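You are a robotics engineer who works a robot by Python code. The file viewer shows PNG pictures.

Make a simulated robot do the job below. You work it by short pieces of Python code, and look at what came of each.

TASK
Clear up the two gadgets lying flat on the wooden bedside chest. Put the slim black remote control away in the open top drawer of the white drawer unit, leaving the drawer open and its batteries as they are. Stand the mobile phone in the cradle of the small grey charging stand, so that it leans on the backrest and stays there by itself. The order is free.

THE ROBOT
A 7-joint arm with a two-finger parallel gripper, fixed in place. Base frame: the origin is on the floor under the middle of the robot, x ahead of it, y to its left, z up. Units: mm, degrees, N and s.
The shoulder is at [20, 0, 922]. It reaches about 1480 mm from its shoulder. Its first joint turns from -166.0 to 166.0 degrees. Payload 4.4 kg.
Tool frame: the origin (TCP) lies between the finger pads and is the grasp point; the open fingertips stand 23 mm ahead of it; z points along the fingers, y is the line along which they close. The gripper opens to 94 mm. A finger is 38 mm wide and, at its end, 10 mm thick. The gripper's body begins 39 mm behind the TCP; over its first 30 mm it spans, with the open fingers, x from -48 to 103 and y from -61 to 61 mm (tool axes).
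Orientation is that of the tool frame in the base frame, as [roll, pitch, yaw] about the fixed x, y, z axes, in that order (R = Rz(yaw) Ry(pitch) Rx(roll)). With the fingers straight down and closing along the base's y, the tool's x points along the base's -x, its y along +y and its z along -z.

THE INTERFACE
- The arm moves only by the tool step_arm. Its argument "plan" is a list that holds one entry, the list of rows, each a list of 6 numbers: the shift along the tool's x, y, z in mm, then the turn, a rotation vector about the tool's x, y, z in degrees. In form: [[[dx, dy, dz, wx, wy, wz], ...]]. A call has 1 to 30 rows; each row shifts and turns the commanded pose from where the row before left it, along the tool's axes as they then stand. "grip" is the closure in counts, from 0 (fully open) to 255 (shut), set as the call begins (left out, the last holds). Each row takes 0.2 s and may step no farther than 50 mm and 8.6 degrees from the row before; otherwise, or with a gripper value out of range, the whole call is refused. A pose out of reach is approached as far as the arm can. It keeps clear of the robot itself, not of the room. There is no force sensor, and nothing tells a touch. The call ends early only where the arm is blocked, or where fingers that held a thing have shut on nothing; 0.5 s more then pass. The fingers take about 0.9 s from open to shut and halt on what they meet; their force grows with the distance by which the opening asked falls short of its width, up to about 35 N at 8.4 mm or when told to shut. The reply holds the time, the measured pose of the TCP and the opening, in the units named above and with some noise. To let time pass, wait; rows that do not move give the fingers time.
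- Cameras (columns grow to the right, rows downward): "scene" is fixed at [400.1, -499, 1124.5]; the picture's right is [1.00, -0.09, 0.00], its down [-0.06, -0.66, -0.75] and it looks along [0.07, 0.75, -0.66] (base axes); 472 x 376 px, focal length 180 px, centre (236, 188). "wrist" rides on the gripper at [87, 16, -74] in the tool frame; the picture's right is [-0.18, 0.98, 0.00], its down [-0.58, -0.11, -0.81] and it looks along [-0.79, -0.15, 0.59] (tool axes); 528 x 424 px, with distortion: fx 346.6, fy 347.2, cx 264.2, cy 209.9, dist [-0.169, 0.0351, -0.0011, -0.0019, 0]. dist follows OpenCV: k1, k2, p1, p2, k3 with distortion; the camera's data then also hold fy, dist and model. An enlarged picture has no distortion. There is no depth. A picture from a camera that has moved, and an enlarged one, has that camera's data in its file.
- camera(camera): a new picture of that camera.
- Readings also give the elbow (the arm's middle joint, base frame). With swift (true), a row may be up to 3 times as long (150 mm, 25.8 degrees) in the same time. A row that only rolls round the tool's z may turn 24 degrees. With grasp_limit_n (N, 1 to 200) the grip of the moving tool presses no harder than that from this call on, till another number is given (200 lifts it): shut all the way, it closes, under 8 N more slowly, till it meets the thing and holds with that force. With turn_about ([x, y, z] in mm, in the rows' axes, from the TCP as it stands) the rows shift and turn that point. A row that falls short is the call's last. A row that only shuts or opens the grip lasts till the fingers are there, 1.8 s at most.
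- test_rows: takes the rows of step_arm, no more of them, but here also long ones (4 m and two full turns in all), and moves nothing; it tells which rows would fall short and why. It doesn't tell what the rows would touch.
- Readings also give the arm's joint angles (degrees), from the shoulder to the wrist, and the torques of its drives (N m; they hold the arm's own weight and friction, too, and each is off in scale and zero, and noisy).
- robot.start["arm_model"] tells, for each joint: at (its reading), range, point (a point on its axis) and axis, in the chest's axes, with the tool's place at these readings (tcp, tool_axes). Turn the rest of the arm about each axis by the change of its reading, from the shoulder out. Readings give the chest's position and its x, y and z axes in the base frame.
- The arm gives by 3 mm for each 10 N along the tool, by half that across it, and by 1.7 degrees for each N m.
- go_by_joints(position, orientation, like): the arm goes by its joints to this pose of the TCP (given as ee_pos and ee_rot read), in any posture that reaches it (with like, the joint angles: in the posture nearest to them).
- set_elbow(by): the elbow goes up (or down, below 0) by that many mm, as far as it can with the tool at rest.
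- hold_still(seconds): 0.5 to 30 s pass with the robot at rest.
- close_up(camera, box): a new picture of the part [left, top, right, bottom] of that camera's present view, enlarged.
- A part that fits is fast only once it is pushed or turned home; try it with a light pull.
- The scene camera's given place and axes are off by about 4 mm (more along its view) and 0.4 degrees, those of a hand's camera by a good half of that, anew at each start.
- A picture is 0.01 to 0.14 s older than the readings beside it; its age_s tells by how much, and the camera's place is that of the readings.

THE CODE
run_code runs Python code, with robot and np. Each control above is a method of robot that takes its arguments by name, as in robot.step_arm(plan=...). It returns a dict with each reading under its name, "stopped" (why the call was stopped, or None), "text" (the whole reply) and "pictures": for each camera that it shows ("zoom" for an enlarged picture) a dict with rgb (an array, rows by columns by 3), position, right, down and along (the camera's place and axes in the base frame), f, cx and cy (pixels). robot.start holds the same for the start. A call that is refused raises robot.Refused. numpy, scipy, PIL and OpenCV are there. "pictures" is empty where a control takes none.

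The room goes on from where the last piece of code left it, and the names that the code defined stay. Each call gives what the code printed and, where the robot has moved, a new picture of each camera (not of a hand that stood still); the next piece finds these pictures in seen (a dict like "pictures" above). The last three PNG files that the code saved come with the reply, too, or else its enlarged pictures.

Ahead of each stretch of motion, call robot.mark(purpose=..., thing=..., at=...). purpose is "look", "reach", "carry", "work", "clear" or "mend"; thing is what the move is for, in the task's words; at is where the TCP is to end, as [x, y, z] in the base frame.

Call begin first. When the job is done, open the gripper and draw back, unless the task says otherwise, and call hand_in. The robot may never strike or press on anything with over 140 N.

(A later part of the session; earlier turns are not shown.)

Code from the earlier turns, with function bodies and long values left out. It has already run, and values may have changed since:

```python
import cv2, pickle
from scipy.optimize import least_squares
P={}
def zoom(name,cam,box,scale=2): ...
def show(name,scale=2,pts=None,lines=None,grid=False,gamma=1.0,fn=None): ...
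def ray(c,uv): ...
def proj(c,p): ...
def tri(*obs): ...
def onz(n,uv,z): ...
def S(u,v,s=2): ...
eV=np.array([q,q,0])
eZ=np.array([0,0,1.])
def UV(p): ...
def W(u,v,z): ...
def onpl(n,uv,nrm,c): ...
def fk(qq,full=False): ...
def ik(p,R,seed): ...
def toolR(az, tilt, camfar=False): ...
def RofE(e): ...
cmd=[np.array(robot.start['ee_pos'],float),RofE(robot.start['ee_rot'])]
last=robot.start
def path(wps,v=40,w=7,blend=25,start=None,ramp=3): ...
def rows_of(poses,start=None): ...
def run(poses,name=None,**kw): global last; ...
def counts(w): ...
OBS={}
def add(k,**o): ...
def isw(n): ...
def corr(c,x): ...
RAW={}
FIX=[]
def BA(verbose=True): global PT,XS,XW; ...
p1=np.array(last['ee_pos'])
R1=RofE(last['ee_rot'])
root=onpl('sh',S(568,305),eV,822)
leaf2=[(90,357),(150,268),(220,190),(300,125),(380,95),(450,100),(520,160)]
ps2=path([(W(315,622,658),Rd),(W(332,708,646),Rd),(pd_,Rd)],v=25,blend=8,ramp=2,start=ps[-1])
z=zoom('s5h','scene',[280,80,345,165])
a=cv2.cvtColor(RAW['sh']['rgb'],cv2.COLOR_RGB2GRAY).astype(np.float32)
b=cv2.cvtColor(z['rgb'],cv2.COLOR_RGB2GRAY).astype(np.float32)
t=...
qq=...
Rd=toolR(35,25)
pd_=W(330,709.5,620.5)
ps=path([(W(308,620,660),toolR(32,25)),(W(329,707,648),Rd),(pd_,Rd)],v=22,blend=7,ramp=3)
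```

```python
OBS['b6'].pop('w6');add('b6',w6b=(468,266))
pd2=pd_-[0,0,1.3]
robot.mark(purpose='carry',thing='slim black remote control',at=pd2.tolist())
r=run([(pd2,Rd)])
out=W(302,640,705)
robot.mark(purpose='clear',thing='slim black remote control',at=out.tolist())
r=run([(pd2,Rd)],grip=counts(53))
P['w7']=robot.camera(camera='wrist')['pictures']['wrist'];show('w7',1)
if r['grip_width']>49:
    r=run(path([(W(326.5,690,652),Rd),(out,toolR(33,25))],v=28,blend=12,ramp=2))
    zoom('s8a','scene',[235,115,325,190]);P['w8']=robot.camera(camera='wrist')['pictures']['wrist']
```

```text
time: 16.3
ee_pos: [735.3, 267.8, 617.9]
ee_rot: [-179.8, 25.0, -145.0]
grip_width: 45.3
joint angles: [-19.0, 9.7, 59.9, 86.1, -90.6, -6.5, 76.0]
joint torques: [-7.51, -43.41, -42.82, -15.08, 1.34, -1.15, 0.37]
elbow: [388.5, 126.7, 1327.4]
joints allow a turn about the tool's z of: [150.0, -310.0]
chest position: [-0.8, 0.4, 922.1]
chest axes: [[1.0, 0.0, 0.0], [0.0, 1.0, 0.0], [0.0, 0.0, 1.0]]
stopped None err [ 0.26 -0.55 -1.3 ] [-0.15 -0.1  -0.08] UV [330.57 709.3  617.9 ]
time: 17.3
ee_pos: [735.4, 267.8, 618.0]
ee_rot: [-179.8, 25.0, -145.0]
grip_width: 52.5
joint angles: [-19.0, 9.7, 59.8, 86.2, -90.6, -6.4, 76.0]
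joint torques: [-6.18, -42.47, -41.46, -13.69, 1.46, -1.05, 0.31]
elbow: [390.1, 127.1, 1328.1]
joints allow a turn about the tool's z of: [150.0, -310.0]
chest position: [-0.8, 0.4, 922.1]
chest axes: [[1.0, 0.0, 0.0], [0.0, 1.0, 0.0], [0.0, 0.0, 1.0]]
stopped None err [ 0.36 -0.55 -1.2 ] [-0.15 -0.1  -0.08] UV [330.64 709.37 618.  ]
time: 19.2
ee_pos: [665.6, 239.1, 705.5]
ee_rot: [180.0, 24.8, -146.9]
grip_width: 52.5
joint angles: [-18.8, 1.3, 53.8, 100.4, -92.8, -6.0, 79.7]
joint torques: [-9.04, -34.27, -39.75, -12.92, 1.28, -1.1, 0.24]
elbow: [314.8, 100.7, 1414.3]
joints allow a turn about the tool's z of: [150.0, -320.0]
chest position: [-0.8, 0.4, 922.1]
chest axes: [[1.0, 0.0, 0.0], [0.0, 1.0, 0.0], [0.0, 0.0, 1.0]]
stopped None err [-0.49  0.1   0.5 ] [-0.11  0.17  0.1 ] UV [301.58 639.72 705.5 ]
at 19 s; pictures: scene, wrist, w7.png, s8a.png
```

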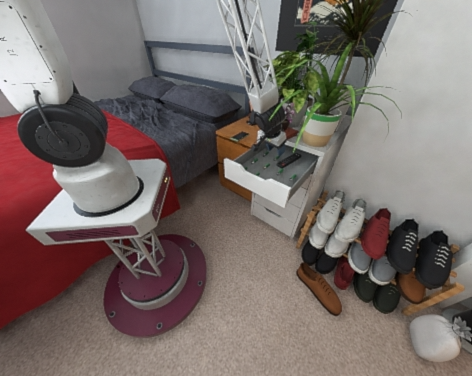

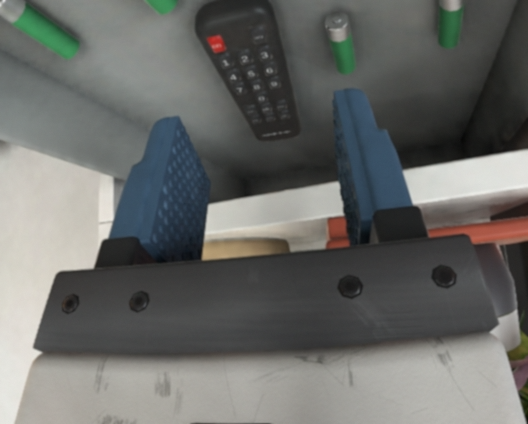

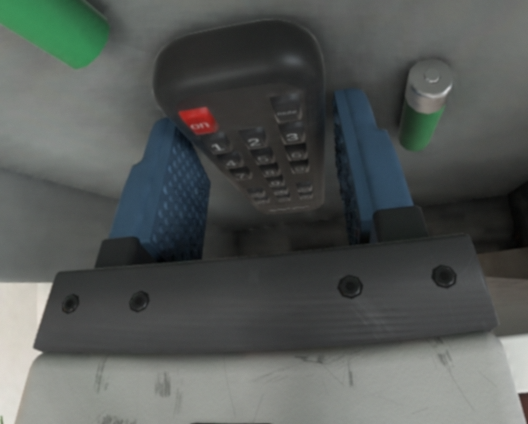

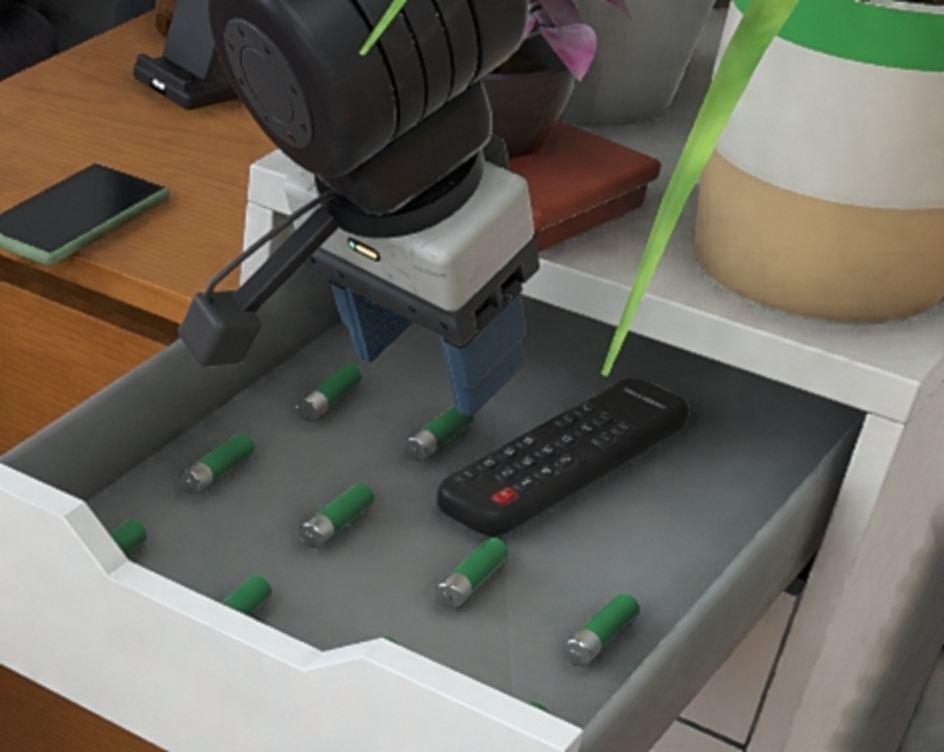

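```python
BA(False)
print({k:UV(PT[k]) for k in ('phNL','phNR','phFL','phFR')})
def sim(ps,qq=None,pr=True):
    qq=np.array(last['joint angles']) if qq is None else qq
    for p,R in ps:
        qq,e=ik(p,R,qq);_,_,pts=fk(qq,True)
        if pr:print(UV(p).round(),'wrist',UV(pts[5]).round(),qq.round(),round(e,1))
    return qq
pre2=W(-92,815,668);Rpre2=toolR(44,8)
ps=path([(W(200,615,735),toolR(36,24)),(W(20,660,740),toolR(42,18)),(pre2,Rpre2)],v=42,blend=45)
print(len(ps),robot.test_rows(plan=[rows_of(ps)])['text'])
qq=sim(ps)
pk=(W(-95,895,575),toolR(45,0))
psb=path([pk],start=ps[-1]);qq=sim(psb,qq)
psc=path([(W(-95,895,640),pk[1]),(W(-185,1065,700),toolR(25.5,73)),(W(-169,1114,655),toolR(25.5,73))],start=pk);qq=sim(psc,qq)
print(robot.test_rows(plan=[rows_of(ps+[pk]+psc[2::3]+psc[-1:])])['text'])
zoom('s8b','scene',[190,0,370,150])
```

```text
wrist [-0.33 -0.09 -3.21 -0.08 -0.22  0.13] scene [ 1.22  2.04  1.47 -0.13  0.51  0.26] cost 20.238063225562662
{'phNL': array([-127.31,  811.97,  559.39]), 'phNR': array([-63.38, 810.92, 559.84]), 'phFL': array([-127.46,  943.06,  559.22]), 'phFR': array([-64.06, 943.62, 558.74])}
15 every row is in reach
[292. 638. 708.] wrist [277. 565. 868.] [-19.   0.  54. 101. -92.  -6.  80.] 0.0
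[273. 633. 713.] wrist [259. 561. 874.] [-21.  -1.  54. 102. -92.  -5.  80.] 0.0
[244. 627. 721.] wrist [231. 556. 883.] [-23.  -2.  53. 105. -92.  -5.  81.] 0.0
[204. 623. 730.] wrist [193. 553. 892.] [-27.  -2.  51. 108. -91.  -4.  82.] 0.0
[165. 626. 735.] wrist [155. 559. 898.] [-30.  -0.  47. 111. -90.  -3.  84.] 0.0
[124. 634. 737.] wrist [117. 570. 902.] [-35.   3.  42. 114. -90.  -1.  86.] 0.0
[ 85. 645. 738.] wrist [ 79. 584. 904.] [-39.   8.  34. 118. -88.  -0.  87.] 0.0
[ 47. 658. 736.] wrist [ 43. 602. 904.] [-42.  16.  23. 122. -87.   0.  88.] 0.0
[ 15. 679. 730.] wrist [ 12. 627. 899.] [-45.  30.   1. 132. -80.   1.  83.] 0.0
[-11. 706. 719.] wrist [-14. 660. 889.] [-47.  35.  -6. 132. -23.   3.  28.] 0.0
[-35. 736. 705.] wrist [-36. 696. 877.] [-49.  38.  -7. 129. -13.   7.  19.] 0.0
[-58. 768. 690.] wrist [-59. 734. 864.] [-51.  41.  -7. 125.  -8.  10.  15.] 0.0
[-75. 791. 679.] wrist [-76. 762. 854.] [-52.  43.  -8. 122.  -6.  13.  14.] 0.0
[-86. 807. 672.] wrist [-87. 781. 847.] [-52.  45.  -8. 120.  -5.  15.  13.] 0.0
[-92. 815. 668.] wrist [-92. 790. 843.] [-53.  46.  -8. 119.  -4.  16.  13.] 0.0
[-92. 820. 662.] wrist [-93. 797. 838.] [-53.  46.  -8. 118.  -4.  16.  12.] 0.0
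[-93. 830. 651.] wrist [-93. 810. 826.] [-53.  48.  -8. 116.  -3.  18.  11.] 0.0
[-93. 845. 633.] wrist [-93. 830. 809.] [-53.  50.  -8. 114.  -2.  19.  10.] 0.0
[-94. 865. 610.] wrist [-94. 856. 787.] [-52.  53.  -8. 111.  -1.  22.   9.] 0.0
[-94. 880. 592.] wrist [-94. 875. 769.] [-52.  55.  -8. 108.  -1.  24.   8.] 0.0
[-95. 890. 581.] wrist [-95. 888. 758.] [-52.  57.  -9. 106.  -0.  25.   7.] 0.0
[-95. 895. 575.] wrist [-95. 895. 752.] [-52.  57.  -9. 105.  -0.  26.   7.] 0.0
[-95. 895. 584.] wrist [-95. 895. 761.] [-52.  57.  -9. 106.  -0.  26.   7.] 0.0
[-95. 895. 602.] wrist [-95. 895. 779.] [-52.  56.  -9. 106.  -0.  27.   7.] 0.0
[-96. 897. 626.] wrist [-97. 894. 803.] [-52.  54. -10. 107.  -1.  28.   8.] 0.0
[-101.  907.  643.] wrist [-104.  891.  819.] [-53.  53. -10. 108.  -4.  24.  12.] 0.0
[-109.  921.  649.] wrist [-116.  887.  823.] [-53.  53. -10. 108. -12.  19.  22.] 0.0
[-117.  936.  655.] wrist [-128.  883.  823.] [-54.  53. -10. 108. -27.  14.  38.] 0.0
[-125.  951.  660.] wrist [-140.  880.  821.] [-55.  55. -16. 111. -53.  11.  67.] 0.0
[-133.  966.  665.] wrist [-153.  878.  817.] [-56.  61. -26. 115. -84.  12.  98.] 0.0
[-140.  981.  670.] wrist [-166.  878.  812.] [ -57.   61.  -26.  115. -106.   16.  123.] 0.0
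[-148.  995.  675.] wrist [-180.  878.  804.] [ -58.   62.  -26.  115. -119.   21.  137.] 0.0
[-156. 1010.  681.] wrist [-193.  881.  795.] [ -58.   63.  -26.  114. -125.   27.  145.] 0.0
[-164. 1025.  686.] wrist [-206.  885.  785.] [ -59.   64.  -26.  113. -129.   33.  150.] 0.0
[-172. 1040.  691.] wrist [-219.  891.  773.] [ -60.   65.  -26.  111. -132.   40.  154.] 0.0
[-179. 1056.  695.] wrist [-232.  900.  760.] [ -61.   67.  -26.  110. -133.   46.  156.] 0.0
[-180. 1075.  688.] wrist [-236.  916.  742.] [ -60.   69.  -26.  107. -134.   49.  158.] 0.0
[-175. 1094.  673.] wrist [-232.  935.  725.] [ -60.   71.  -26.  104. -134.   49.  158.] 0.0
[-171. 1107.  661.] wrist [-228.  948.  713.] [ -60.   72.  -26.  103. -135.   49.  157.] 0.0
[-169. 1114.  655.] wrist [-226.  954.  707.] [ -59.   73.  -26.  102. -135.   49.  157.] 0.0
every row is in reach
at 19 s; pictures: scene, wrist, s8b.png
```

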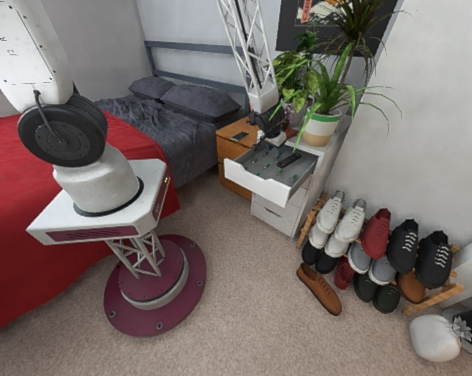

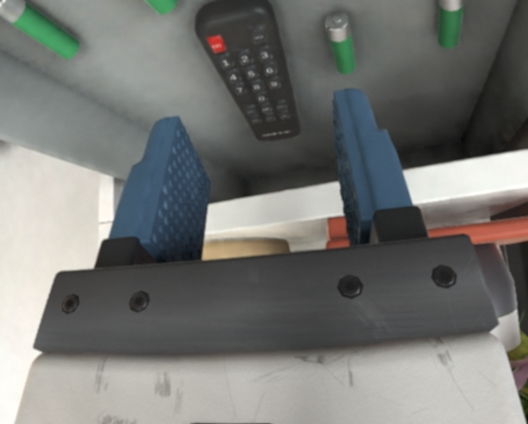

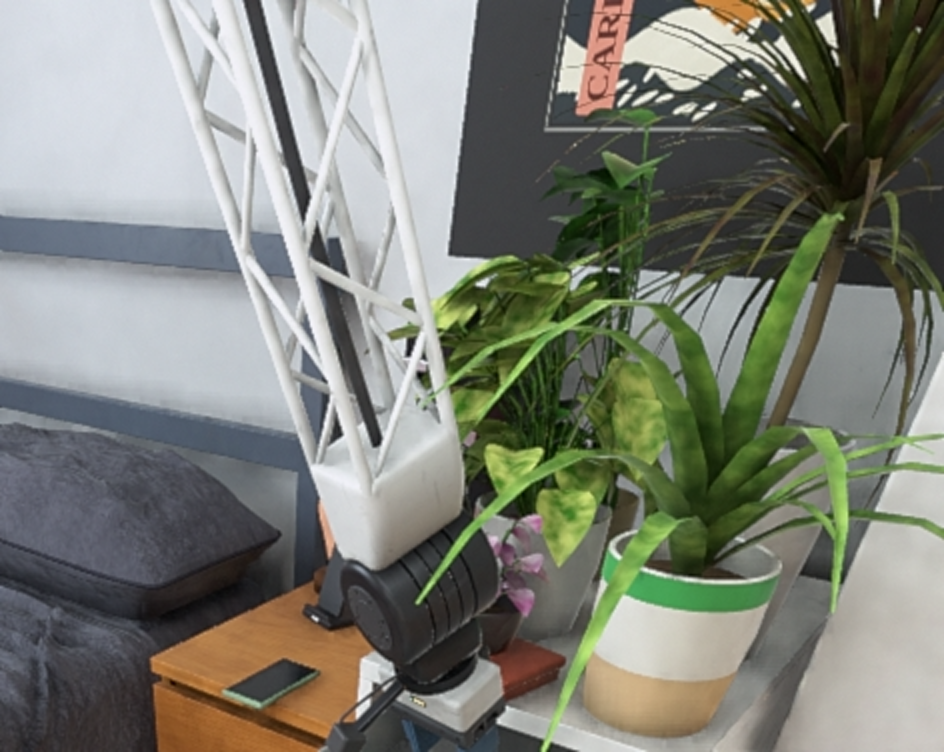

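```python
pre2=W(-92,812,668);Rpre2=toolR(40,9)
ps=path([(W(200,615,730),toolR(30,25)),(W(20,660,735),toolR(28,23)),(pre2,Rpre2)],v=42,blend=45)
print(len(ps),robot.test_rows(plan=[rows_of(ps)])['text'])
qq=sim(ps)
```

```text
15 every row is in reach
[292. 638. 707.] wrist [276. 565. 868.] [-20.   0.  55. 101. -92.  -6.  80.] 0.0
[273. 633. 712.] wrist [256. 560. 872.] [-21.  -2.  56. 101. -91.  -5.  81.] 0.0
[244. 627. 719.] wrist [226. 555. 879.] [-24.  -4.  57. 103. -89.  -3.  82.] 0.0
[204. 624. 726.] wrist [186. 552. 886.] [-27.  -6.  57. 104. -87.  -1.  84.] 0.0
[165. 626. 730.] wrist [146. 555. 891.] [-31.  -6.  56. 105. -85.   1.  86.] 0.0
[125. 634. 732.] wrist [105. 564. 893.] [-36.  -5.  55. 106. -83.   3.  88.] 0.0
[ 86. 644. 733.] wrist [ 66. 576. 895.] [-40.  -4.  52. 107. -80.   4.  90.] 0.0
[ 49. 658. 731.] wrist [ 29. 592. 895.] [-43.  -0.  49. 108. -77.   6.  91.] 0.0
[ 16. 677. 726.] wrist [ -1. 616. 891.] [-46.   6.  41. 110. -73.   6.  89.] 0.0
[-11. 704. 715.] wrist [-25. 648. 883.] [-49.  17.  29. 114. -67.   6.  83.] 0.0
[-34. 734. 702.] wrist [-45. 686. 872.] [-50.  29.  12. 120. -49.   6.  65.] 0.0
[-57. 765. 689.] wrist [-65. 725. 861.] [-51.  35.   5. 119. -25.   9.  39.] 0.0
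[-75. 789. 678.] wrist [-79. 755. 852.] [-52.  38.   4. 117. -14.  12.  28.] 0.0
[-86. 804. 671.] wrist [-89. 774. 846.] [-53.  39.   3. 115. -10.  14.  23.] 0.0
[-92. 812. 668.] wrist [-94. 784. 843.] [-53.  40.   3. 114.  -8.  15.  20.] 0.0
at 19 s; pictures: scene, wrist
```

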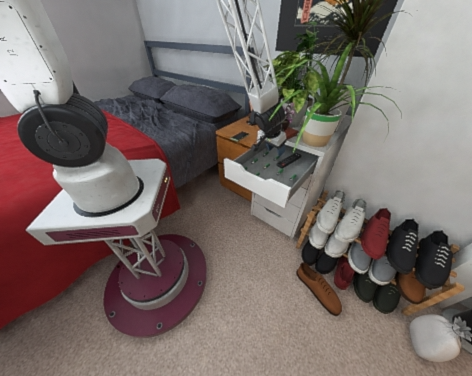

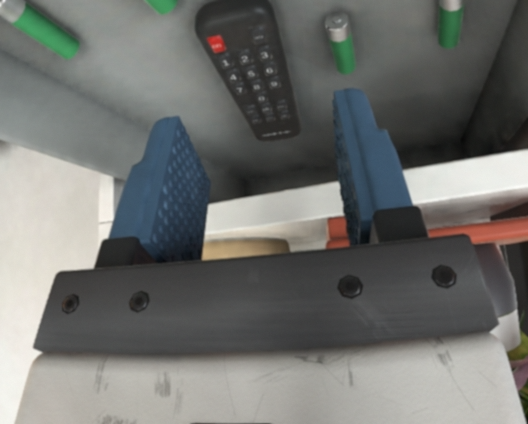

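```python
robot.mark(purpose='reach',thing='mobile phone',at=W(-95,893,574.5).tolist())
r=run(ps,grip=0)
P['w9']=robot.camera(camera='wrist')['pictures']['wrist']
c=proj(P['w9'],W(-95,878,559));print(c);s_=proj(P['w9'],PT['led']);print(s_)
zoom('w9a','wrist',[150,0,380,185]);zoom('w9b','wrist',[int(s_[0]-55),int(s_[1]-30),int(s_[0]+55),int(s_[1]+58)])
```

```text
time: 22.9
ee_pos: [508.0, 638.3, 667.1]
ee_rot: [179.8, 9.2, -140.2]
grip_width: 93.5
joint angles: [-53.1, 32.5, 17.3, 105.5, -7.2, 15.9, 20.0]
joint torques: [-6.21, -52.08, -37.22, -13.42, 1.19, -1.01, 0.62]
elbow: [304.6, 373.1, 1389.7]
joints allow a turn about the tool's z of: [150.0, -190.0]
chest position: [-0.8, 0.4, 922.1]
chest axes: [[1.0, 0.0, 0.0], [0.0, 1.0, 0.0], [0.0, 0.0, 1.0]]
stopped None err [-1.12 -0.92 -0.9 ] [ 0.28 -0.03 -0.17] UV [-92.14 810.56 667.1 ]
[292.18  93.79]
[400.43 213.98]
at 23 s; pictures: scene, wrist, w9a.png, w9b.png
```

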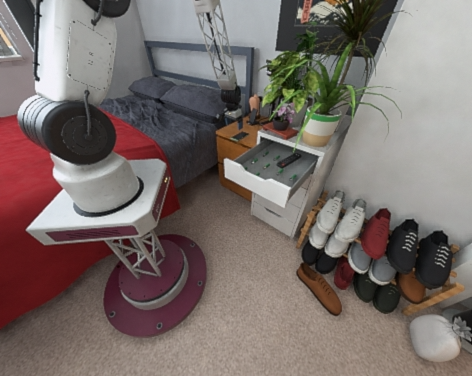

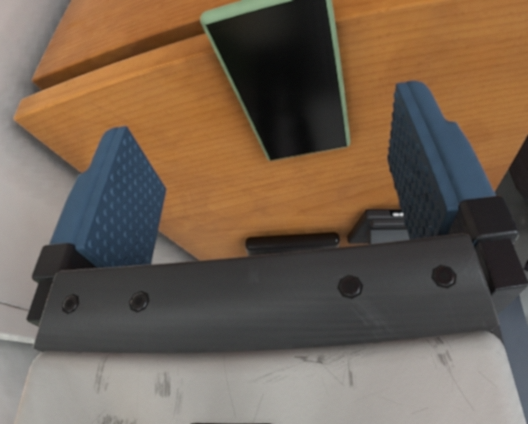

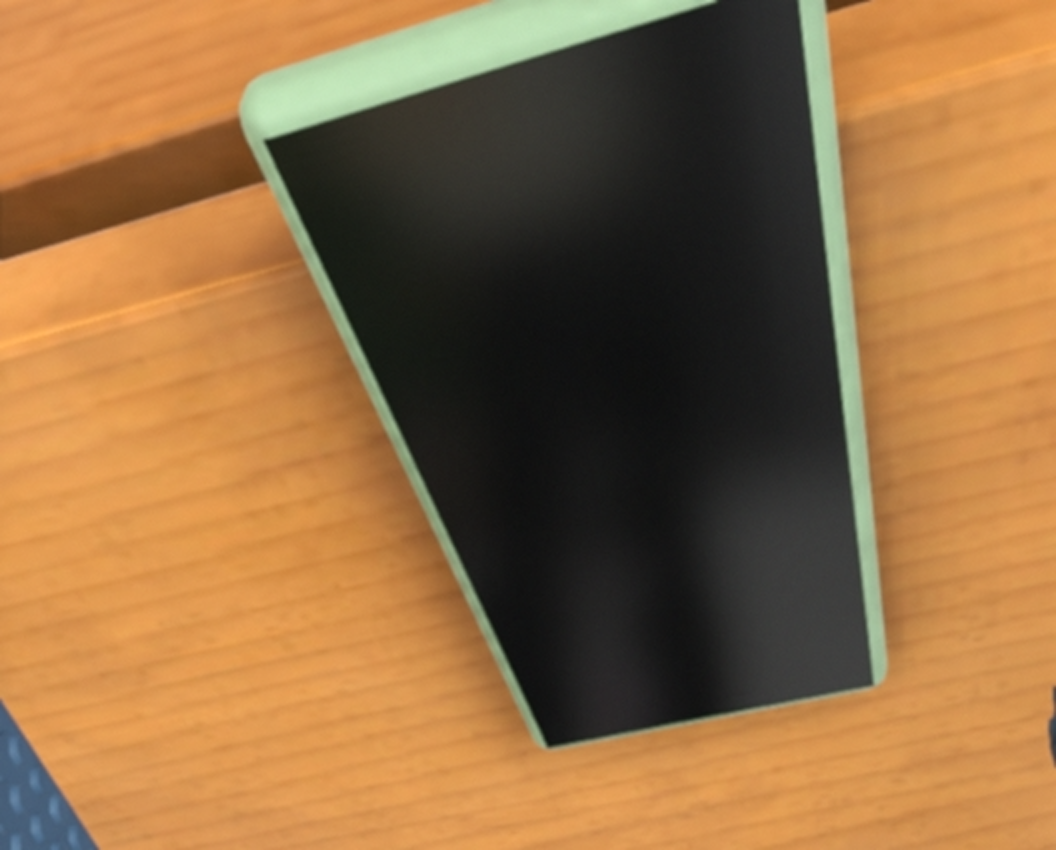

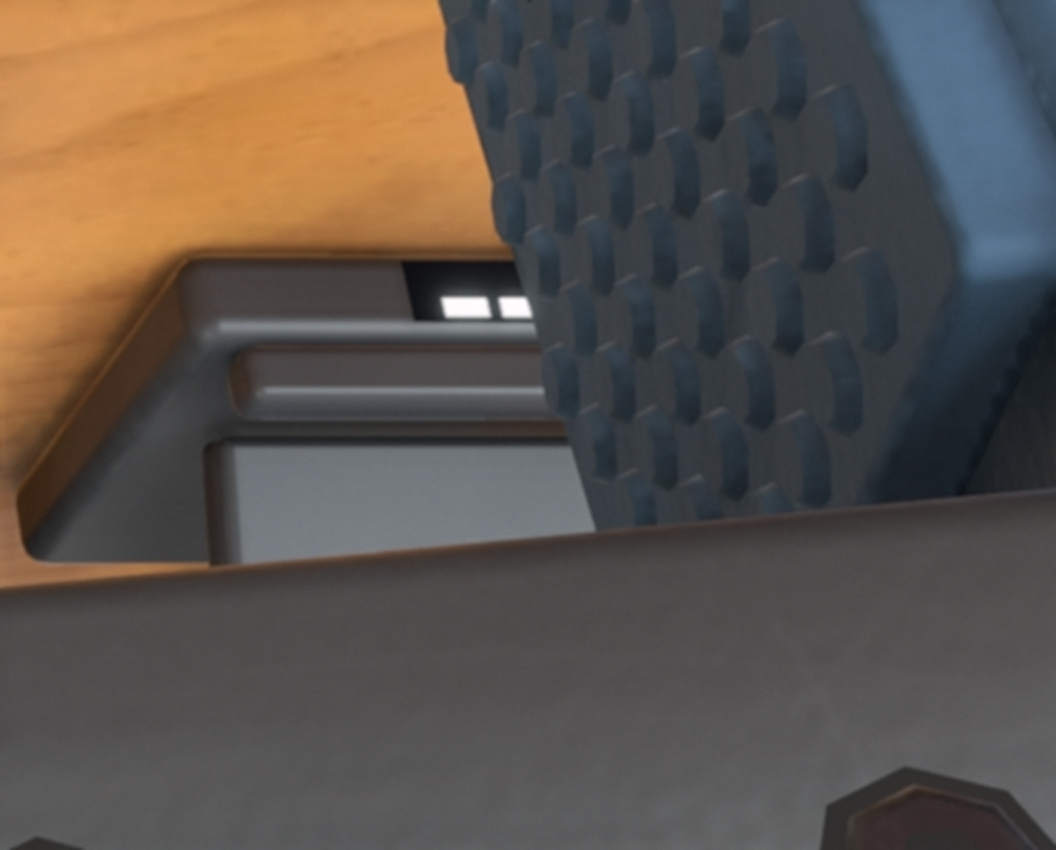

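```python
add('phNR',w9a=(264,140));add('phFR',w9a=(547,746));add('phFL',w9a=(873,685))
add('led',w9b=(494,307));add('dispBR',w9b=(402,262));add('dispTR',w9b=(413,320))
for k in ('bkTR','bkBR','bkBL','bkTL'): OBS.pop(k)
zoom('s9a','scene',[243,110,263,126])
BA()
for n,uv in [('w9a',(0,350)),('w9a',(295,266)),('w9a',(845,112)),('w9a',(1050,47)),('w3c',(270,200)),('w3c',(60,510)),('w1c',(58,0)),('w1c',(30,150))]: print(n,UV(onz(n,S(*uv),550)))
show('s9a',2,gamma=.6);show('w1b',2,gamma=.55);show('w2b',2,gamma=.6)
```

```text
wrist [ 1.42 -0.48 -0.4  -0.23 -0.18  0.04] scene [ 0.39 -0.01  3.34 -0.16  0.67  0.22] cost 26.212663820348368
chestFL [387.74 799.81 549.45] [-291.38  839.72  549.45] [0.3, 0.2]
chestFLlow [386.88 799.26 529.69] [-291.6   838.72  529.69] [0.3, 0.2]
red [457.44 827.3  568.92] [-261.53  908.45  568.92] [0.1, 0.6, 0.3]
phNL [486.88 665.98 559.19] [-126.64  815.2   559.19] [0.2, 0.2]
phNR [531.2  620.41 559.73] [-63.08 814.31 559.73] [0.2, 0.7, 0.5, 0.2]
phFR [624.36 713.66 559.11] [-63.15 946.12 559.11] [0.0, 1.0, 0.6, 0.8]
phFL [579.88 758.77 558.99] [-126.49  946.57  558.99] [0.4, 0.9, 0.4, 0.5]
logo [588.79 862.06 567.45] [-193.24 1025.9   567.45] [0.3, 0.4, 0.2, 1.0, 0.5, 0.1]
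led [648.5 899.  559.2] [-177.13 1094.25  559.2 ] [0.2, 0.5, 0.7, 0.2, 0.3, 0.3, 0.4, 0.2, 0.3]
k1 [474.35 830.32 569.13] [-251.71  922.54  569.13] [0.4, 0.4, 0.5]
k2 [472.5  842.09 568.97] [-261.35  929.56  568.97] [0.2, 0.2, 0.1]
k3 [470.43 853.79 568.88] [-271.08  936.37  568.88] [0.0, 0.1, 0.1]
k4 [490.31 833.22 569.13] [-242.47  935.88  569.13] [0.6, 0.3, 0.0]
k6 [486.48 856.54 568.95] [-261.67  949.66  568.95] [0.1, 0.0, 0.0]
k8 [504.69 847.59 569.09] [-242.47  956.2   569.09] [0.1, 0.1, 0.1]
k9 [502.65 859.34 569.01] [-252.22  963.07  569.01] [0.5, 0.2, 0.0]
k0 [521.1  850.32 568.97] [-232.79  969.74  568.97] [0.2, 0.1, 0.0]
ok [537.55 853.25 568.96] [-223.24  983.44  568.96] [0.1, 0.1, 0.1]
dispBL [644.66 908.84 552.33] [-186.8  1098.49  552.33] [0.7, 0.7, 0.3, 0.3]
dispBR [653.05 888.97 552.74] [-166.83 1090.37  552.74] [0.9, 0.4, 0.3, 0.4]
foot [620.49 436.62   2.2 ] [130.01 747.49   2.2 ] [0.2, 0.1]
dispTL [644.42 908.7  560.99] [-186.87 1098.22  560.99] [0.6, 0.1, 0.5]
dispTR [653.36 889.04 561.17] [-166.65 1090.64  561.17] [0.9, 0.2, 0.5, 0.4]
b4 [722.45 130.32 593.94] [418.7  603.   593.94] [0.1, 0.1]
b3 [674.87 179.15 594.56] [350.53 603.89 594.56] [0.7, 0.5]
b2 [619.6  234.51 594.07] [272.3  603.95 594.07] [0.5, 0.9, 0.5]
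b5 [644.2  350.94 593.52] [207.36 703.67 593.52] [1.3, 1.5, 1.1]
uFL [620.33 437.7  698.33] [129.14 748.14 698.33] [0.4, 0.7]
uFLlow [621.08 438.71 677.87] [128.95 749.38 677.87] [0.3, 0.6]
uFR [877.86 179.38 699.84] [493.9  747.58 699.84] [0.6, 0.9]
b6 [690.98 304.95 595.24] [272.96 704.23 595.24] [1.8, 0.9, 0.4]
w9a [ -9.84 837.99 550.  ]
w9a [-56.26 837.91 550.  ]
w9a [-131.18  838.13  550.  ]
w9a [-155.89  837.24  550.  ]
w3c [-38.65 838.68 550.  ]
w3c [101.99 840.51 550.  ]
w1c [-157.64  838.46  550.  ]
w1c [-128.82  838.79  550.  ]
at 23 s; pictures: s9a.png, w1b.png, w2b.png
```

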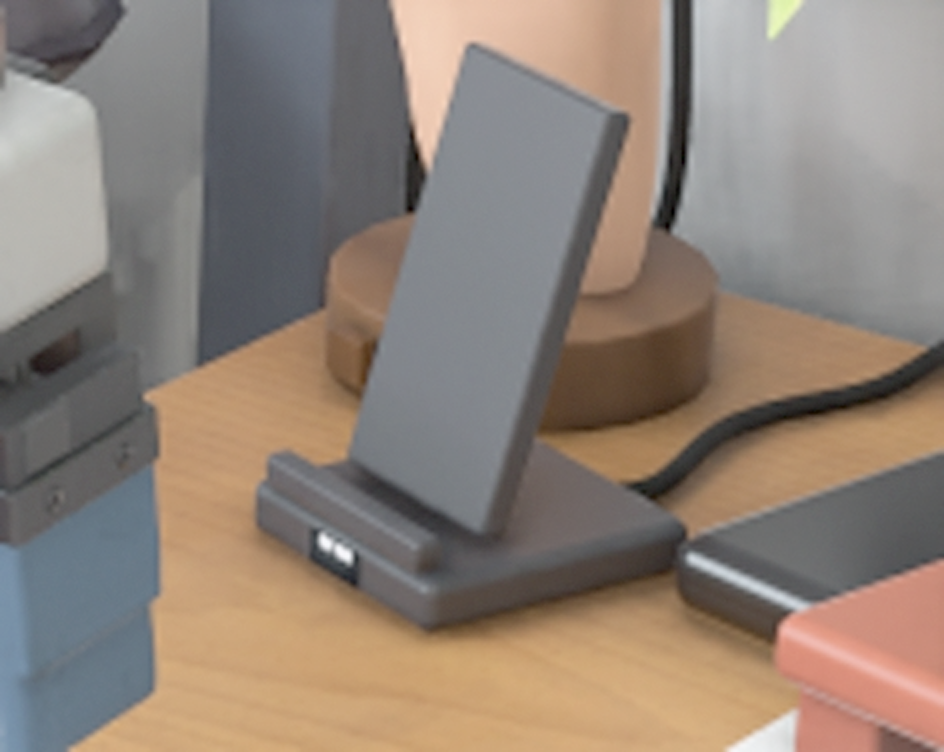

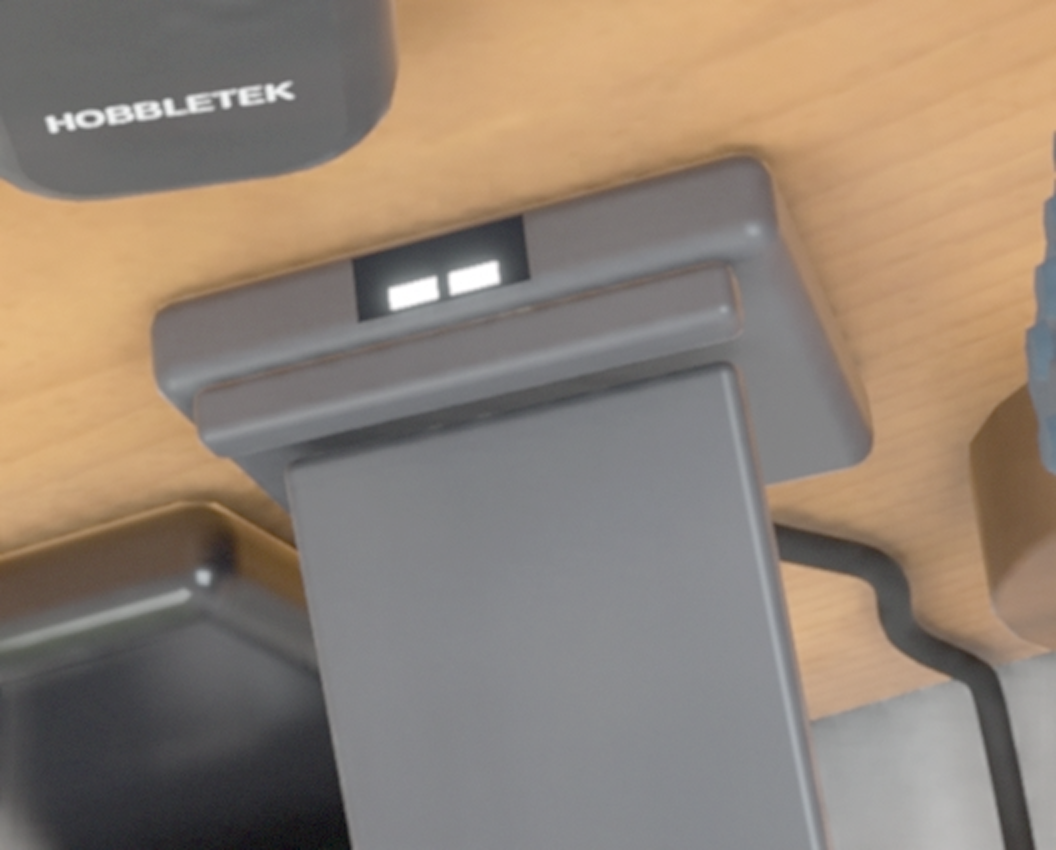

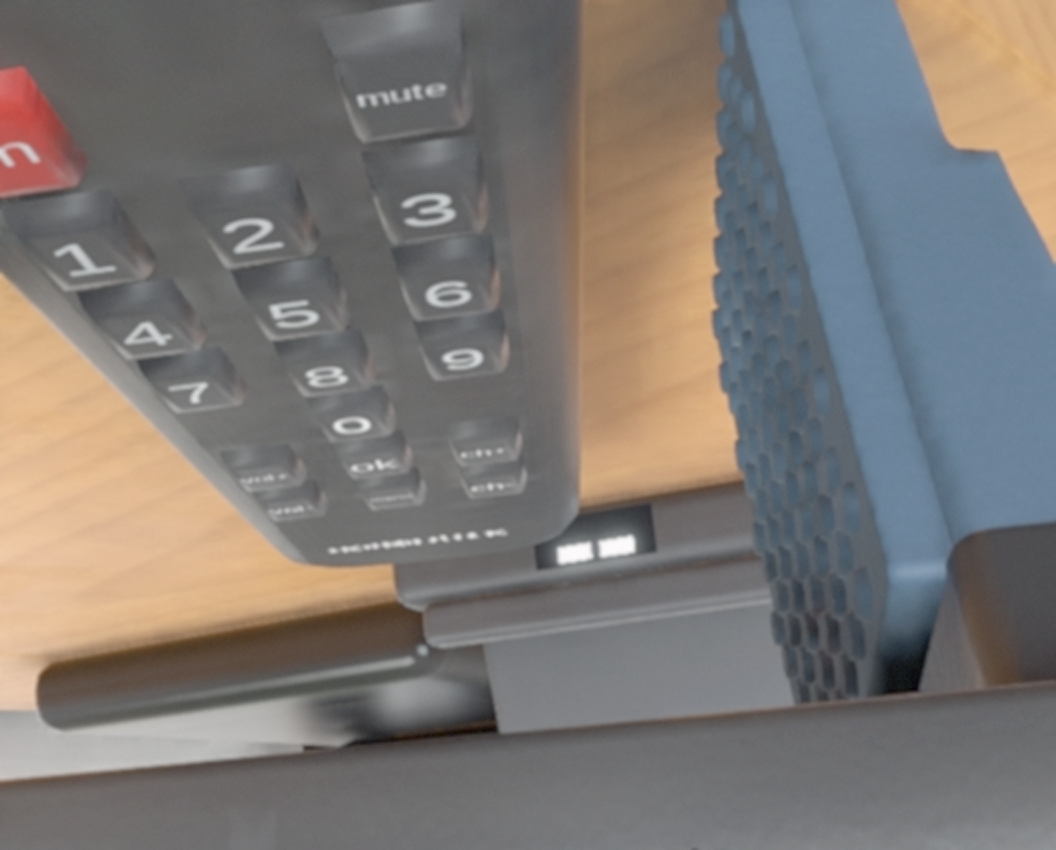

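```python
p0_=np.array(robot.start['ee_pos']);R0_=RofE(robot.start['ee_rot'])
FIX[:]=[('w1c',S(712,545),p1+R1@[18.7,-47.6,22.8],4),('w1c',S(903,835),p1+R1@[-18.7,-47.6,22.8],4),('w1d',S(386,157),p1+R1@[18.7,47.6,22.8],4),('wb',S(531,785),p0_+R0_@[-18.7,-47.6,22.8],4),('wb',S(287,417),p0_+R0_@[18.7,-47.6,22.8],4)]
BA(False)
print({k:UV(PT[k]) for k in ('phNL','phNR','phFL','phFR','led','chestFL')})
E=[]
def e(part,n,*pts):
    for p in pts:E.append((part,n,S(*p)))
e('base','w1b',(170,305),(300,272),(600,192),(720,160),(152,340),(790,215),(860,400),(780,483),(840,469))
e('base','w2b',(600,506),(730,486),(395,580))
e('base','w3b',(230,192),(570,108),(620,150),(597,290))
e('base','w9b',(220,259),(380,260),(150,315),(50,445),(60,562),(180,562))
e('base','w4c',(960,392),(800,463),(900,407),(800,516),(880,511))
e('base','s9a',(257,505),(290,550),(400,617),(480,619),(640,578),(580,463),(660,510),(686,535))
e('lip','w1b',(260,452),(500,395),(700,346),(740,315),(194,410))
e('lip','w2b',(460,645),(600,625),(750,602),(423,625))
e('lip','w3b',(360,277),(560,231),(597,205))
e('lip','w9b',(280,421),(540,421),(229,385))
e('lip','s9a',(310,462),(360,492),(415,524),(268,470),(437,552))
e('lipfoot','w1b',(220,388),(450,329),(700,266));e('lipfoot','w2b',(450,603),(740,560));e('lipfoot','w9b',(270,347),(520,348));e('lipfoot','w3b',(350,226),(570,175))
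e('back','w1b',(292,520),(320,680),(350,840),(750,420),(790,630),(828,830))
e('back','w2b',(486,660),(497,725))
e('back','w3b',(572,310),(600,520),(628,740),(560,785),(615,778))
e('back','w9b',(204,470),(209,550))
e('back','w4c',(897,480),(894,720),(930,740),(1040,733))
e('back','s9a',(360,425),(410,250),(460,70),(500,53),(600,99),(618,150),(565,325),(510,505))
e('backfoot','w1b',(320,456),(520,410),(700,368));e('backfoot','w3b',(370,294),(540,258));e('backfoot','w9b',(250,443),(550,444));e('backfoot','w4c',(930,461),(1040,457));e('backfoot','s9a',(365,468),(470,530))
names='x y az bw bd bh l0 lt lh lw d0 z0 lean kw kl kt rb rl'.split()
x0=np.array([648,899,24,38,80,14,4,6,7,34,24,16,18,28,100,8,3,2.])
def stand(x):
    g=dict(zip(names,x));a=np.radians(g['az']);f=np.array([np.cos(a),np.sin(a),0]);l=np.cross(eZ,f);o=np.array([g['x'],g['y'],549.7]);B=np.c_[f,l,eZ]
    t=np.radians(g['lean']);up=f*np.sin(t)+eZ*np.cos(t);nb=f*np.cos(t)-eZ*np.sin(t);k0=o+f*g['d0']+eZ*g['z0']
    return dict(base=(o+f*g['bd']/2+eZ*g['bh']/2,B,np.array([g['bd']/2,g['bw'],g['bh']/2]),g['rb']),
      lip=(o+f*(g['l0']+g['lt']/2)+eZ*(g['bh']+g['lh']/2),B,np.array([g['lt']/2,g['lw'],g['lh']/2]),g['rl']),
      back=(k0+up*g['kl']/2+nb*g['kt']/2,np.c_[nb,l,up],np.array([g['kt']/2,g['kw'],g['kl']/2]),g['rl']),o=o,f=f,l=l,up=up,nb=nb,k0=k0,g=g)
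def sdf(b,p):
    c,B,h,r=b;d=np.abs((p-c)@B)-(h-r);return np.linalg.norm(np.maximum(d,0),axis=-1)+np.minimum(d.max(-1),0)-r
def raysdf(b,o,d):
    t0=(b[0]-o)@d;ts=t0+np.linspace(-90,90,181)
    for k in range(3):
        s=sdf(b,o+ts[:,None]*d);i=s.argmin();h=ts[1]-ts[0];ts=ts[i]+np.linspace(-h,h,41)
    return s.min()
def fitstand():
    rs=[(p,)+ray(P[n],uv)+(0.4 if n[0]=='s' else (0.6 if n=='w4c' else 1),) for p,n,uv in E]
    def f(x):
        M=stand(x);return np.r_[[w*raysdf(M[p.replace('foot','')],o,d) for p,o,d,w in rs],(x[-2:]-x0[-2:])*.5,(x-x0)*.005]
    s=least_squares(f,x0,loss='soft_l1',f_scale=.4,diff_step=None,x_scale=1.0,jac='3-point')
    print({k:round(float(v),1) for k,v in zip(names,s.x)},'rms',np.sqrt(np.mean(s.fun[:len(E)]**2)))
    print([(E[i][0],E[i][1],round(float(s.fun[i]),1)) for i in range(len(E)) if abs(s.fun[i])>.6])
    return stand(s.x)
M=fitstand()
def boxlines(b):
    c,B,h,r=b;L=[]
    for ax in range(3):
        for s1 in(-1,1):
            for s2 in(-1,1):
                v=np.zeros(3);v[(ax+1)%3]=s1;v[(ax+2)%3]=s2;a=v.copy();a[ax]=-1;v[ax]=1;L.append([c+B@(a*h),c+B@(v*h)])
    return L
SL=sum([boxlines(M[k]) for k in('base','lip','back')],[])
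show('s9a',2,lines=SL,gamma=.6);show('w1b',2,lines=SL,gamma=.6)
# phone
PE=[]
for n,pts in dict(w9a=[(300,60),(450,12),(262,175),(400,475),(530,735),(828,30),(855,340),(886,650)],w1c=[(60,170),(400,305),(800,463),(790,558)],w3c=[(720,25),(990,240),(120,15)],w4c=[(880,200),(1030,35)],wa=[(200,419),(450,516),(110,457)]).items():
    PE+=[(n,S(*p)) for p in pts]
def phone(x):
    a=np.radians(x[2]);f=np.array([np.cos(a),np.sin(a),0]);return (W(x[0],x[1],x[6]),np.c_[f,np.cross(eZ,f),eZ],np.array(x[3:6])/2,x[7])
cc=UV(np.mean([PT[k] for k in ('phNL','phNR','phFL','phFR')],0));y0=np.array([cc[0],cc[1],45,137,68,9,554.5,3.5])
s=least_squares(lambda x:np.r_[[raysdf(phone(x),*ray(P[n],uv)) for n,uv in PE],(x[:2]-y0[:2])*2,(x[6]+x[5]/2-cc[2]+.3)*2,(x-y0)*.05],y0,jac='3-point');print(s.x,s.fun[:len(PE)]);PH=s.x
```

```text
wrist [-0.06 -0.5  -0.06 -0.26 -0.15  0.01] scene [ 1.35  0.61  1.91 -0.18  0.68  0.18] cost 28.432899786651085
{'phNL': array([-125.16,  814.6 ,  559.09]), 'phNR': array([-61.69, 813.9 , 559.81]), 'phFL': array([-125.06,  945.9 ,  558.97]), 'phFR': array([-61.75, 945.7 , 559.08]), 'led': array([-175.8 , 1093.78,  559.12]), 'chestFL': array([-289.98,  839.06,  549.2 ])}
{'x': 650.4, 'y': 897.8, 'az': 25.4, 'bw': 39.9, 'bd': 78.9, 'bh': 14.7, 'l0': 0.4, 'lt': 5.3, 'lh': 7.6, 'lw': 33.8, 'd0': 22.3, 'z0': 18.0, 'lean': 16.9, 'kw': 30.1, 'kl': 100.1, 'kt': 4.3, 'rb': 5.0, 'rl': -0.2} rms 0.2430118444219242
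[('base', 'w1b', -1.2), ('base', 'w2b', -0.8), ('base', 'w9b', -0.7)]
[-93.01 880.01  44.87 139.23  70.18   9.28 554.31   4.01] [ 0.02  0.09 -0.1   0.62 -0.25 -0.06 -0.22  0.22 -0.07 -0.2  -0.28 -0.04 -0.51 -0.61  0.37  0.51  0.31  0.12  0.61 -0.45]
at 23 s; pictures: s9a.png, w1b.png
```

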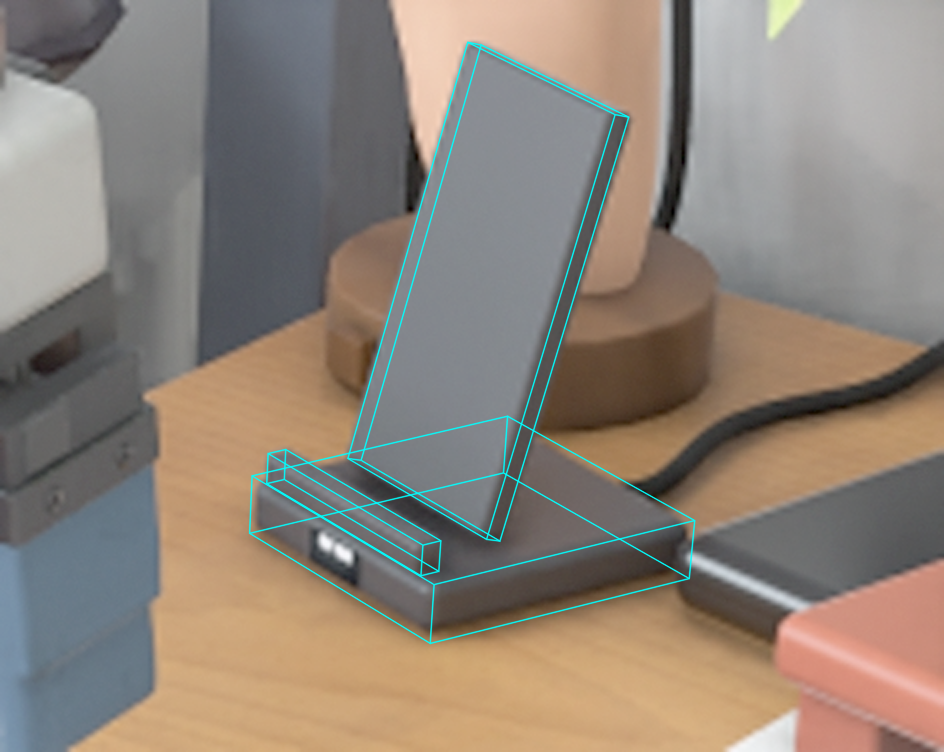

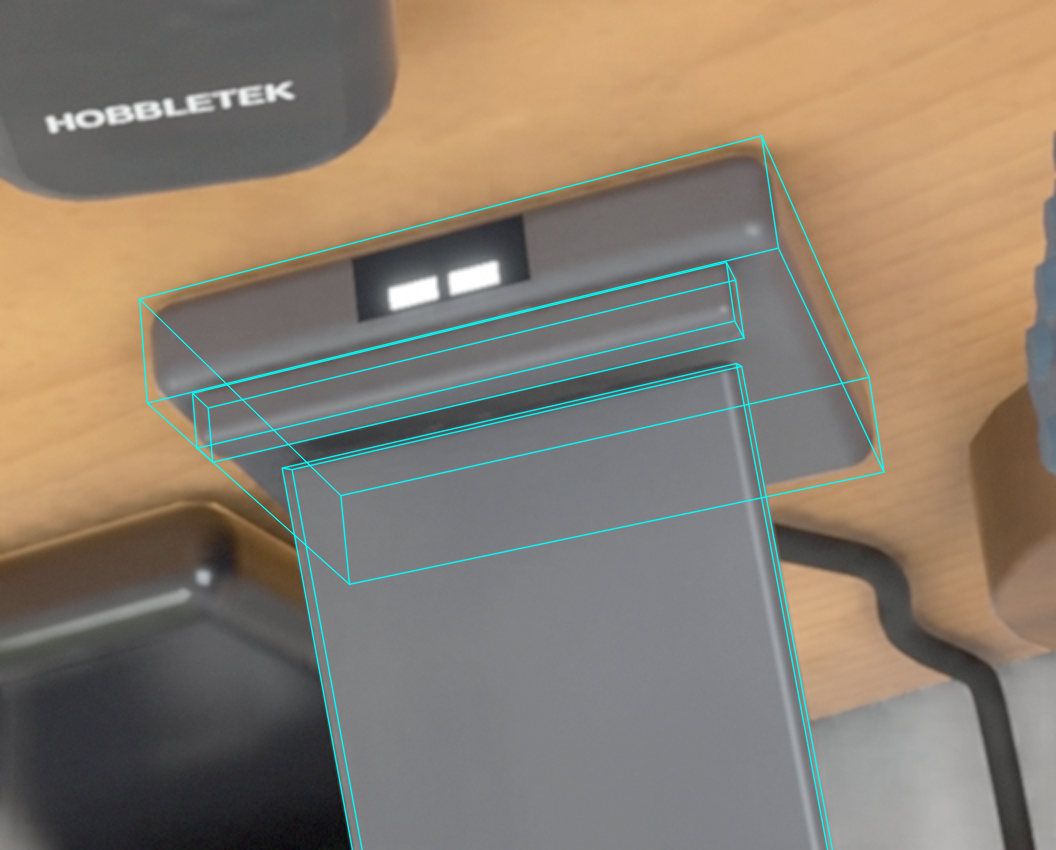

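```python
Rp=toolR(44.9,0);pp_=W(-93.6,894.5,575.0)
robot.mark(purpose='reach',thing='mobile phone',at=pp_.tolist())
ps=path([(W(-93.6,886,600),Rp),(pp_,Rp)],v=28,blend=10,ramp=3)
r=run(ps)
P['w10']=robot.camera(camera='wrist')['pictures']['wrist']
zoom('s10a','scene',[222,115,262,147]);zoom('w10a','wrist',[90,50,450,270])
```

```text
time: 24.9
ee_pos: [567.1, 699.0, 575.1]
ee_rot: [-179.9, -0.1, -135.0]
grip_width: 93.5
joint angles: [-51.9, 45.3, 15.2, 92.2, -0.1, 27.4, 7.0]
joint torques: [-7.4, -63.18, -40.11, -12.34, 1.19, -0.8, 0.37]
elbow: [363.0, 438.3, 1284.5]
joints allow a turn about the tool's z of: [160.0, -180.0]
chest position: [-0.8, 0.4, 922.1]
chest axes: [[1.0, 0.0, 0.0], [0.0, 1.0, 0.0], [0.0, 0.0, 1.0]]
stopped None err [0.78 0.31 0.1 ] [-0.14  0.    0.1 ] UV [-93.27 895.27 575.1 ]
at 25 s; pictures: scene, wrist, s10a.png, w10a.png
```

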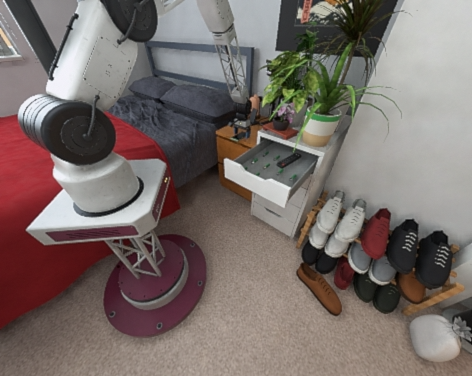

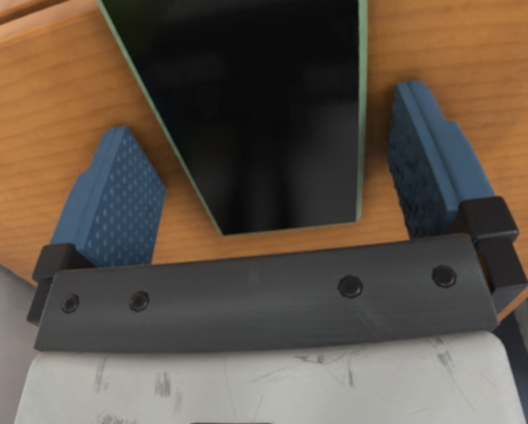

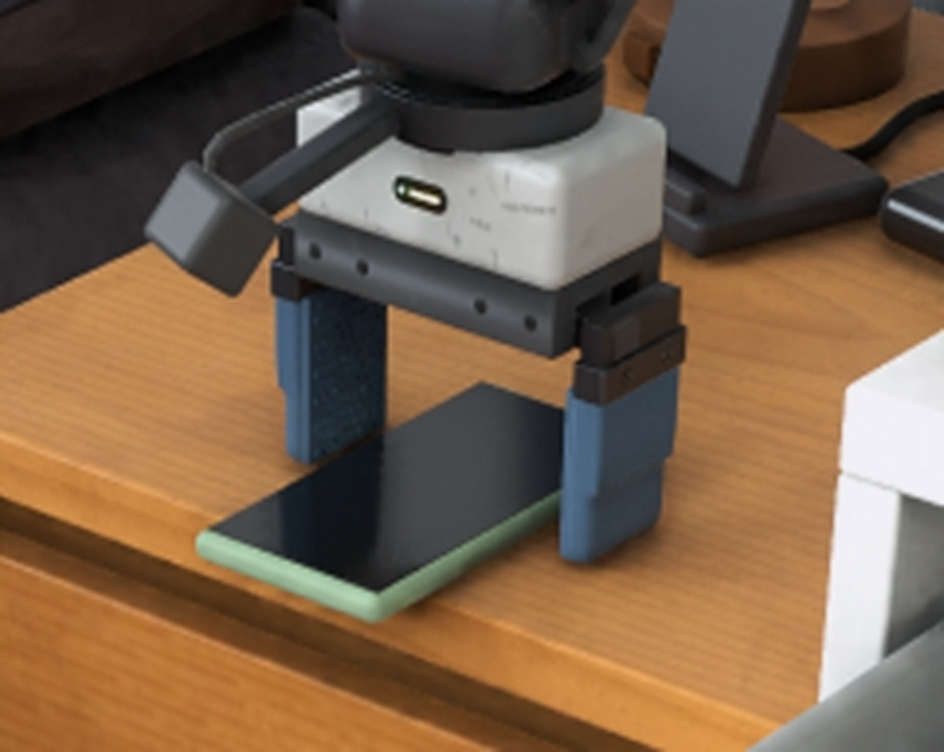

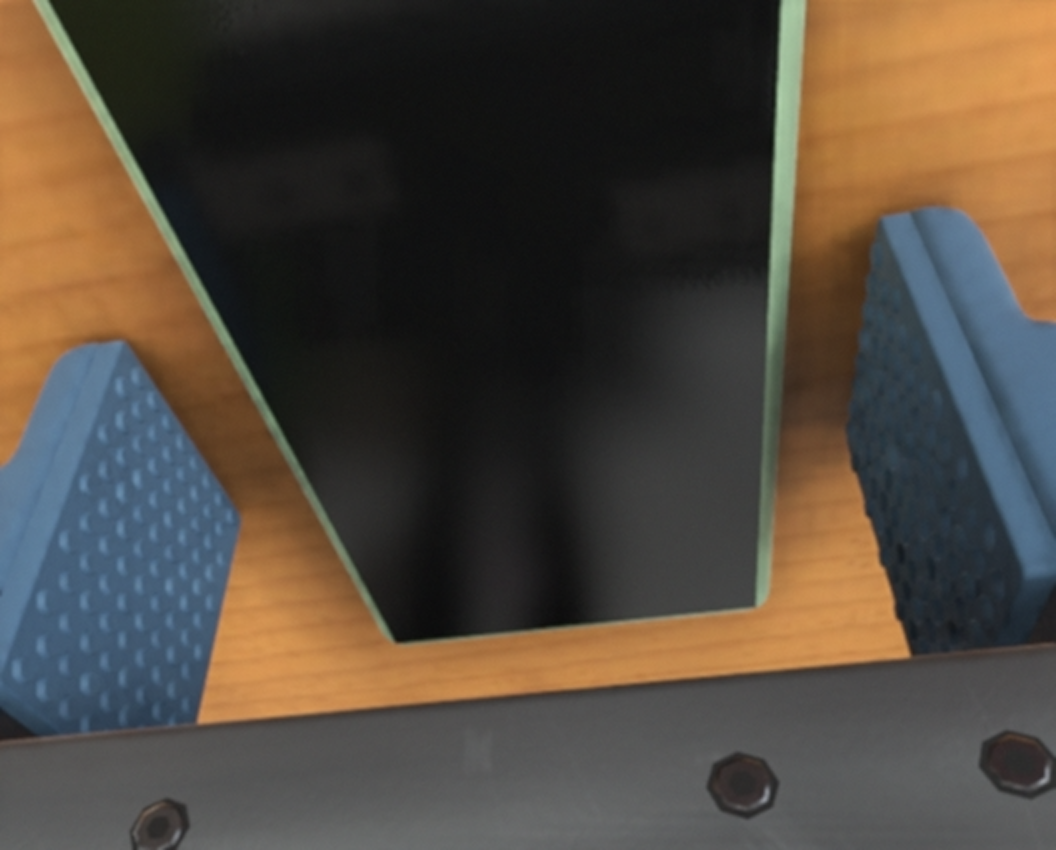

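```python
add('phFR',w10a=(397,641));add('phFL',w10a=(756,605));BA(False)
print({k:UV(PT[k]) for k in ('phNL','phNR','phFL','phFR','led','chestFL')})
pa=np.array(last['ee_pos']);Ra=RofE(last['ee_rot'])
print({k:Ra.T@(PT[k]-pa) for k in ('phNL','phNR','phFL','phFR')})
```

```text
wrist [-0.08 -0.17 -0.58 -0.19 -0.15  0.05] scene [ 1.38  0.52  1.65 -0.18  0.64  0.22] cost 31.8700123954001
{'phNL': array([-125.74,  814.24,  559.19]), 'phNR': array([-62.17, 813.46, 559.9 ]), 'phFL': array([-125.89,  945.34,  559.1 ]), 'phFR': array([-62.35, 945.42, 558.88]), 'led': array([-176.23, 1093.39,  559.2 ]), 'chestFL': array([-290.56,  838.72,  549.47])}
{'phNL': array([81.  , 32.5 , 15.99]), 'phNR': array([ 81.78, -31.07,  15.4 ]), 'phFL': array([-50.1 ,  32.65,  15.86]), 'phFR': array([-50.18, -30.89,  16.19])}
at 25 s; pictures: none, as the robot has not moved
```

```python
pp2=W(-94.1,894.5,574.0)
robot.mark(purpose='reach',thing='mobile phone',at=pp2.tolist())
r=run([(pp2,Rp),(pp2,Rp)],grip=255,grasp_limit_n=22)
zoom('w11a','wrist',[90,50,450,270]);zoom('s11a','scene',[222,115,262,147])
G1=(np.array(r['ee_pos']),RofE(r['ee_rot']))
```

```text
time: 25.7
ee_pos: [567.8, 700.0, 573.2]
ee_rot: [-179.9, -0.1, -135.0]
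grip_width: 75.5
joint angles: [-52.0, 45.4, 15.2, 92.1, -0.1, 27.4, 7.1]
joint torques: [-7.87, -64.6, -39.56, -13.93, 1.2, -0.97, 0.23]
elbow: [367.0, 438.7, 1282.5]
joints allow a turn about the tool's z of: [160.0, -180.0]
chest position: [-0.8, 0.4, 922.1]
chest axes: [[1.0, 0.0, 0.0], [0.0, 1.0, 0.0], [0.0, 0.0, 1.0]]
stopped None err [ 1.83  0.95 -0.8 ] [-0.14  0.    0.1 ] UV [-93.48 896.47 573.2 ]
at 26 s; pictures: scene, wrist, w11a.png, s11a.png
```

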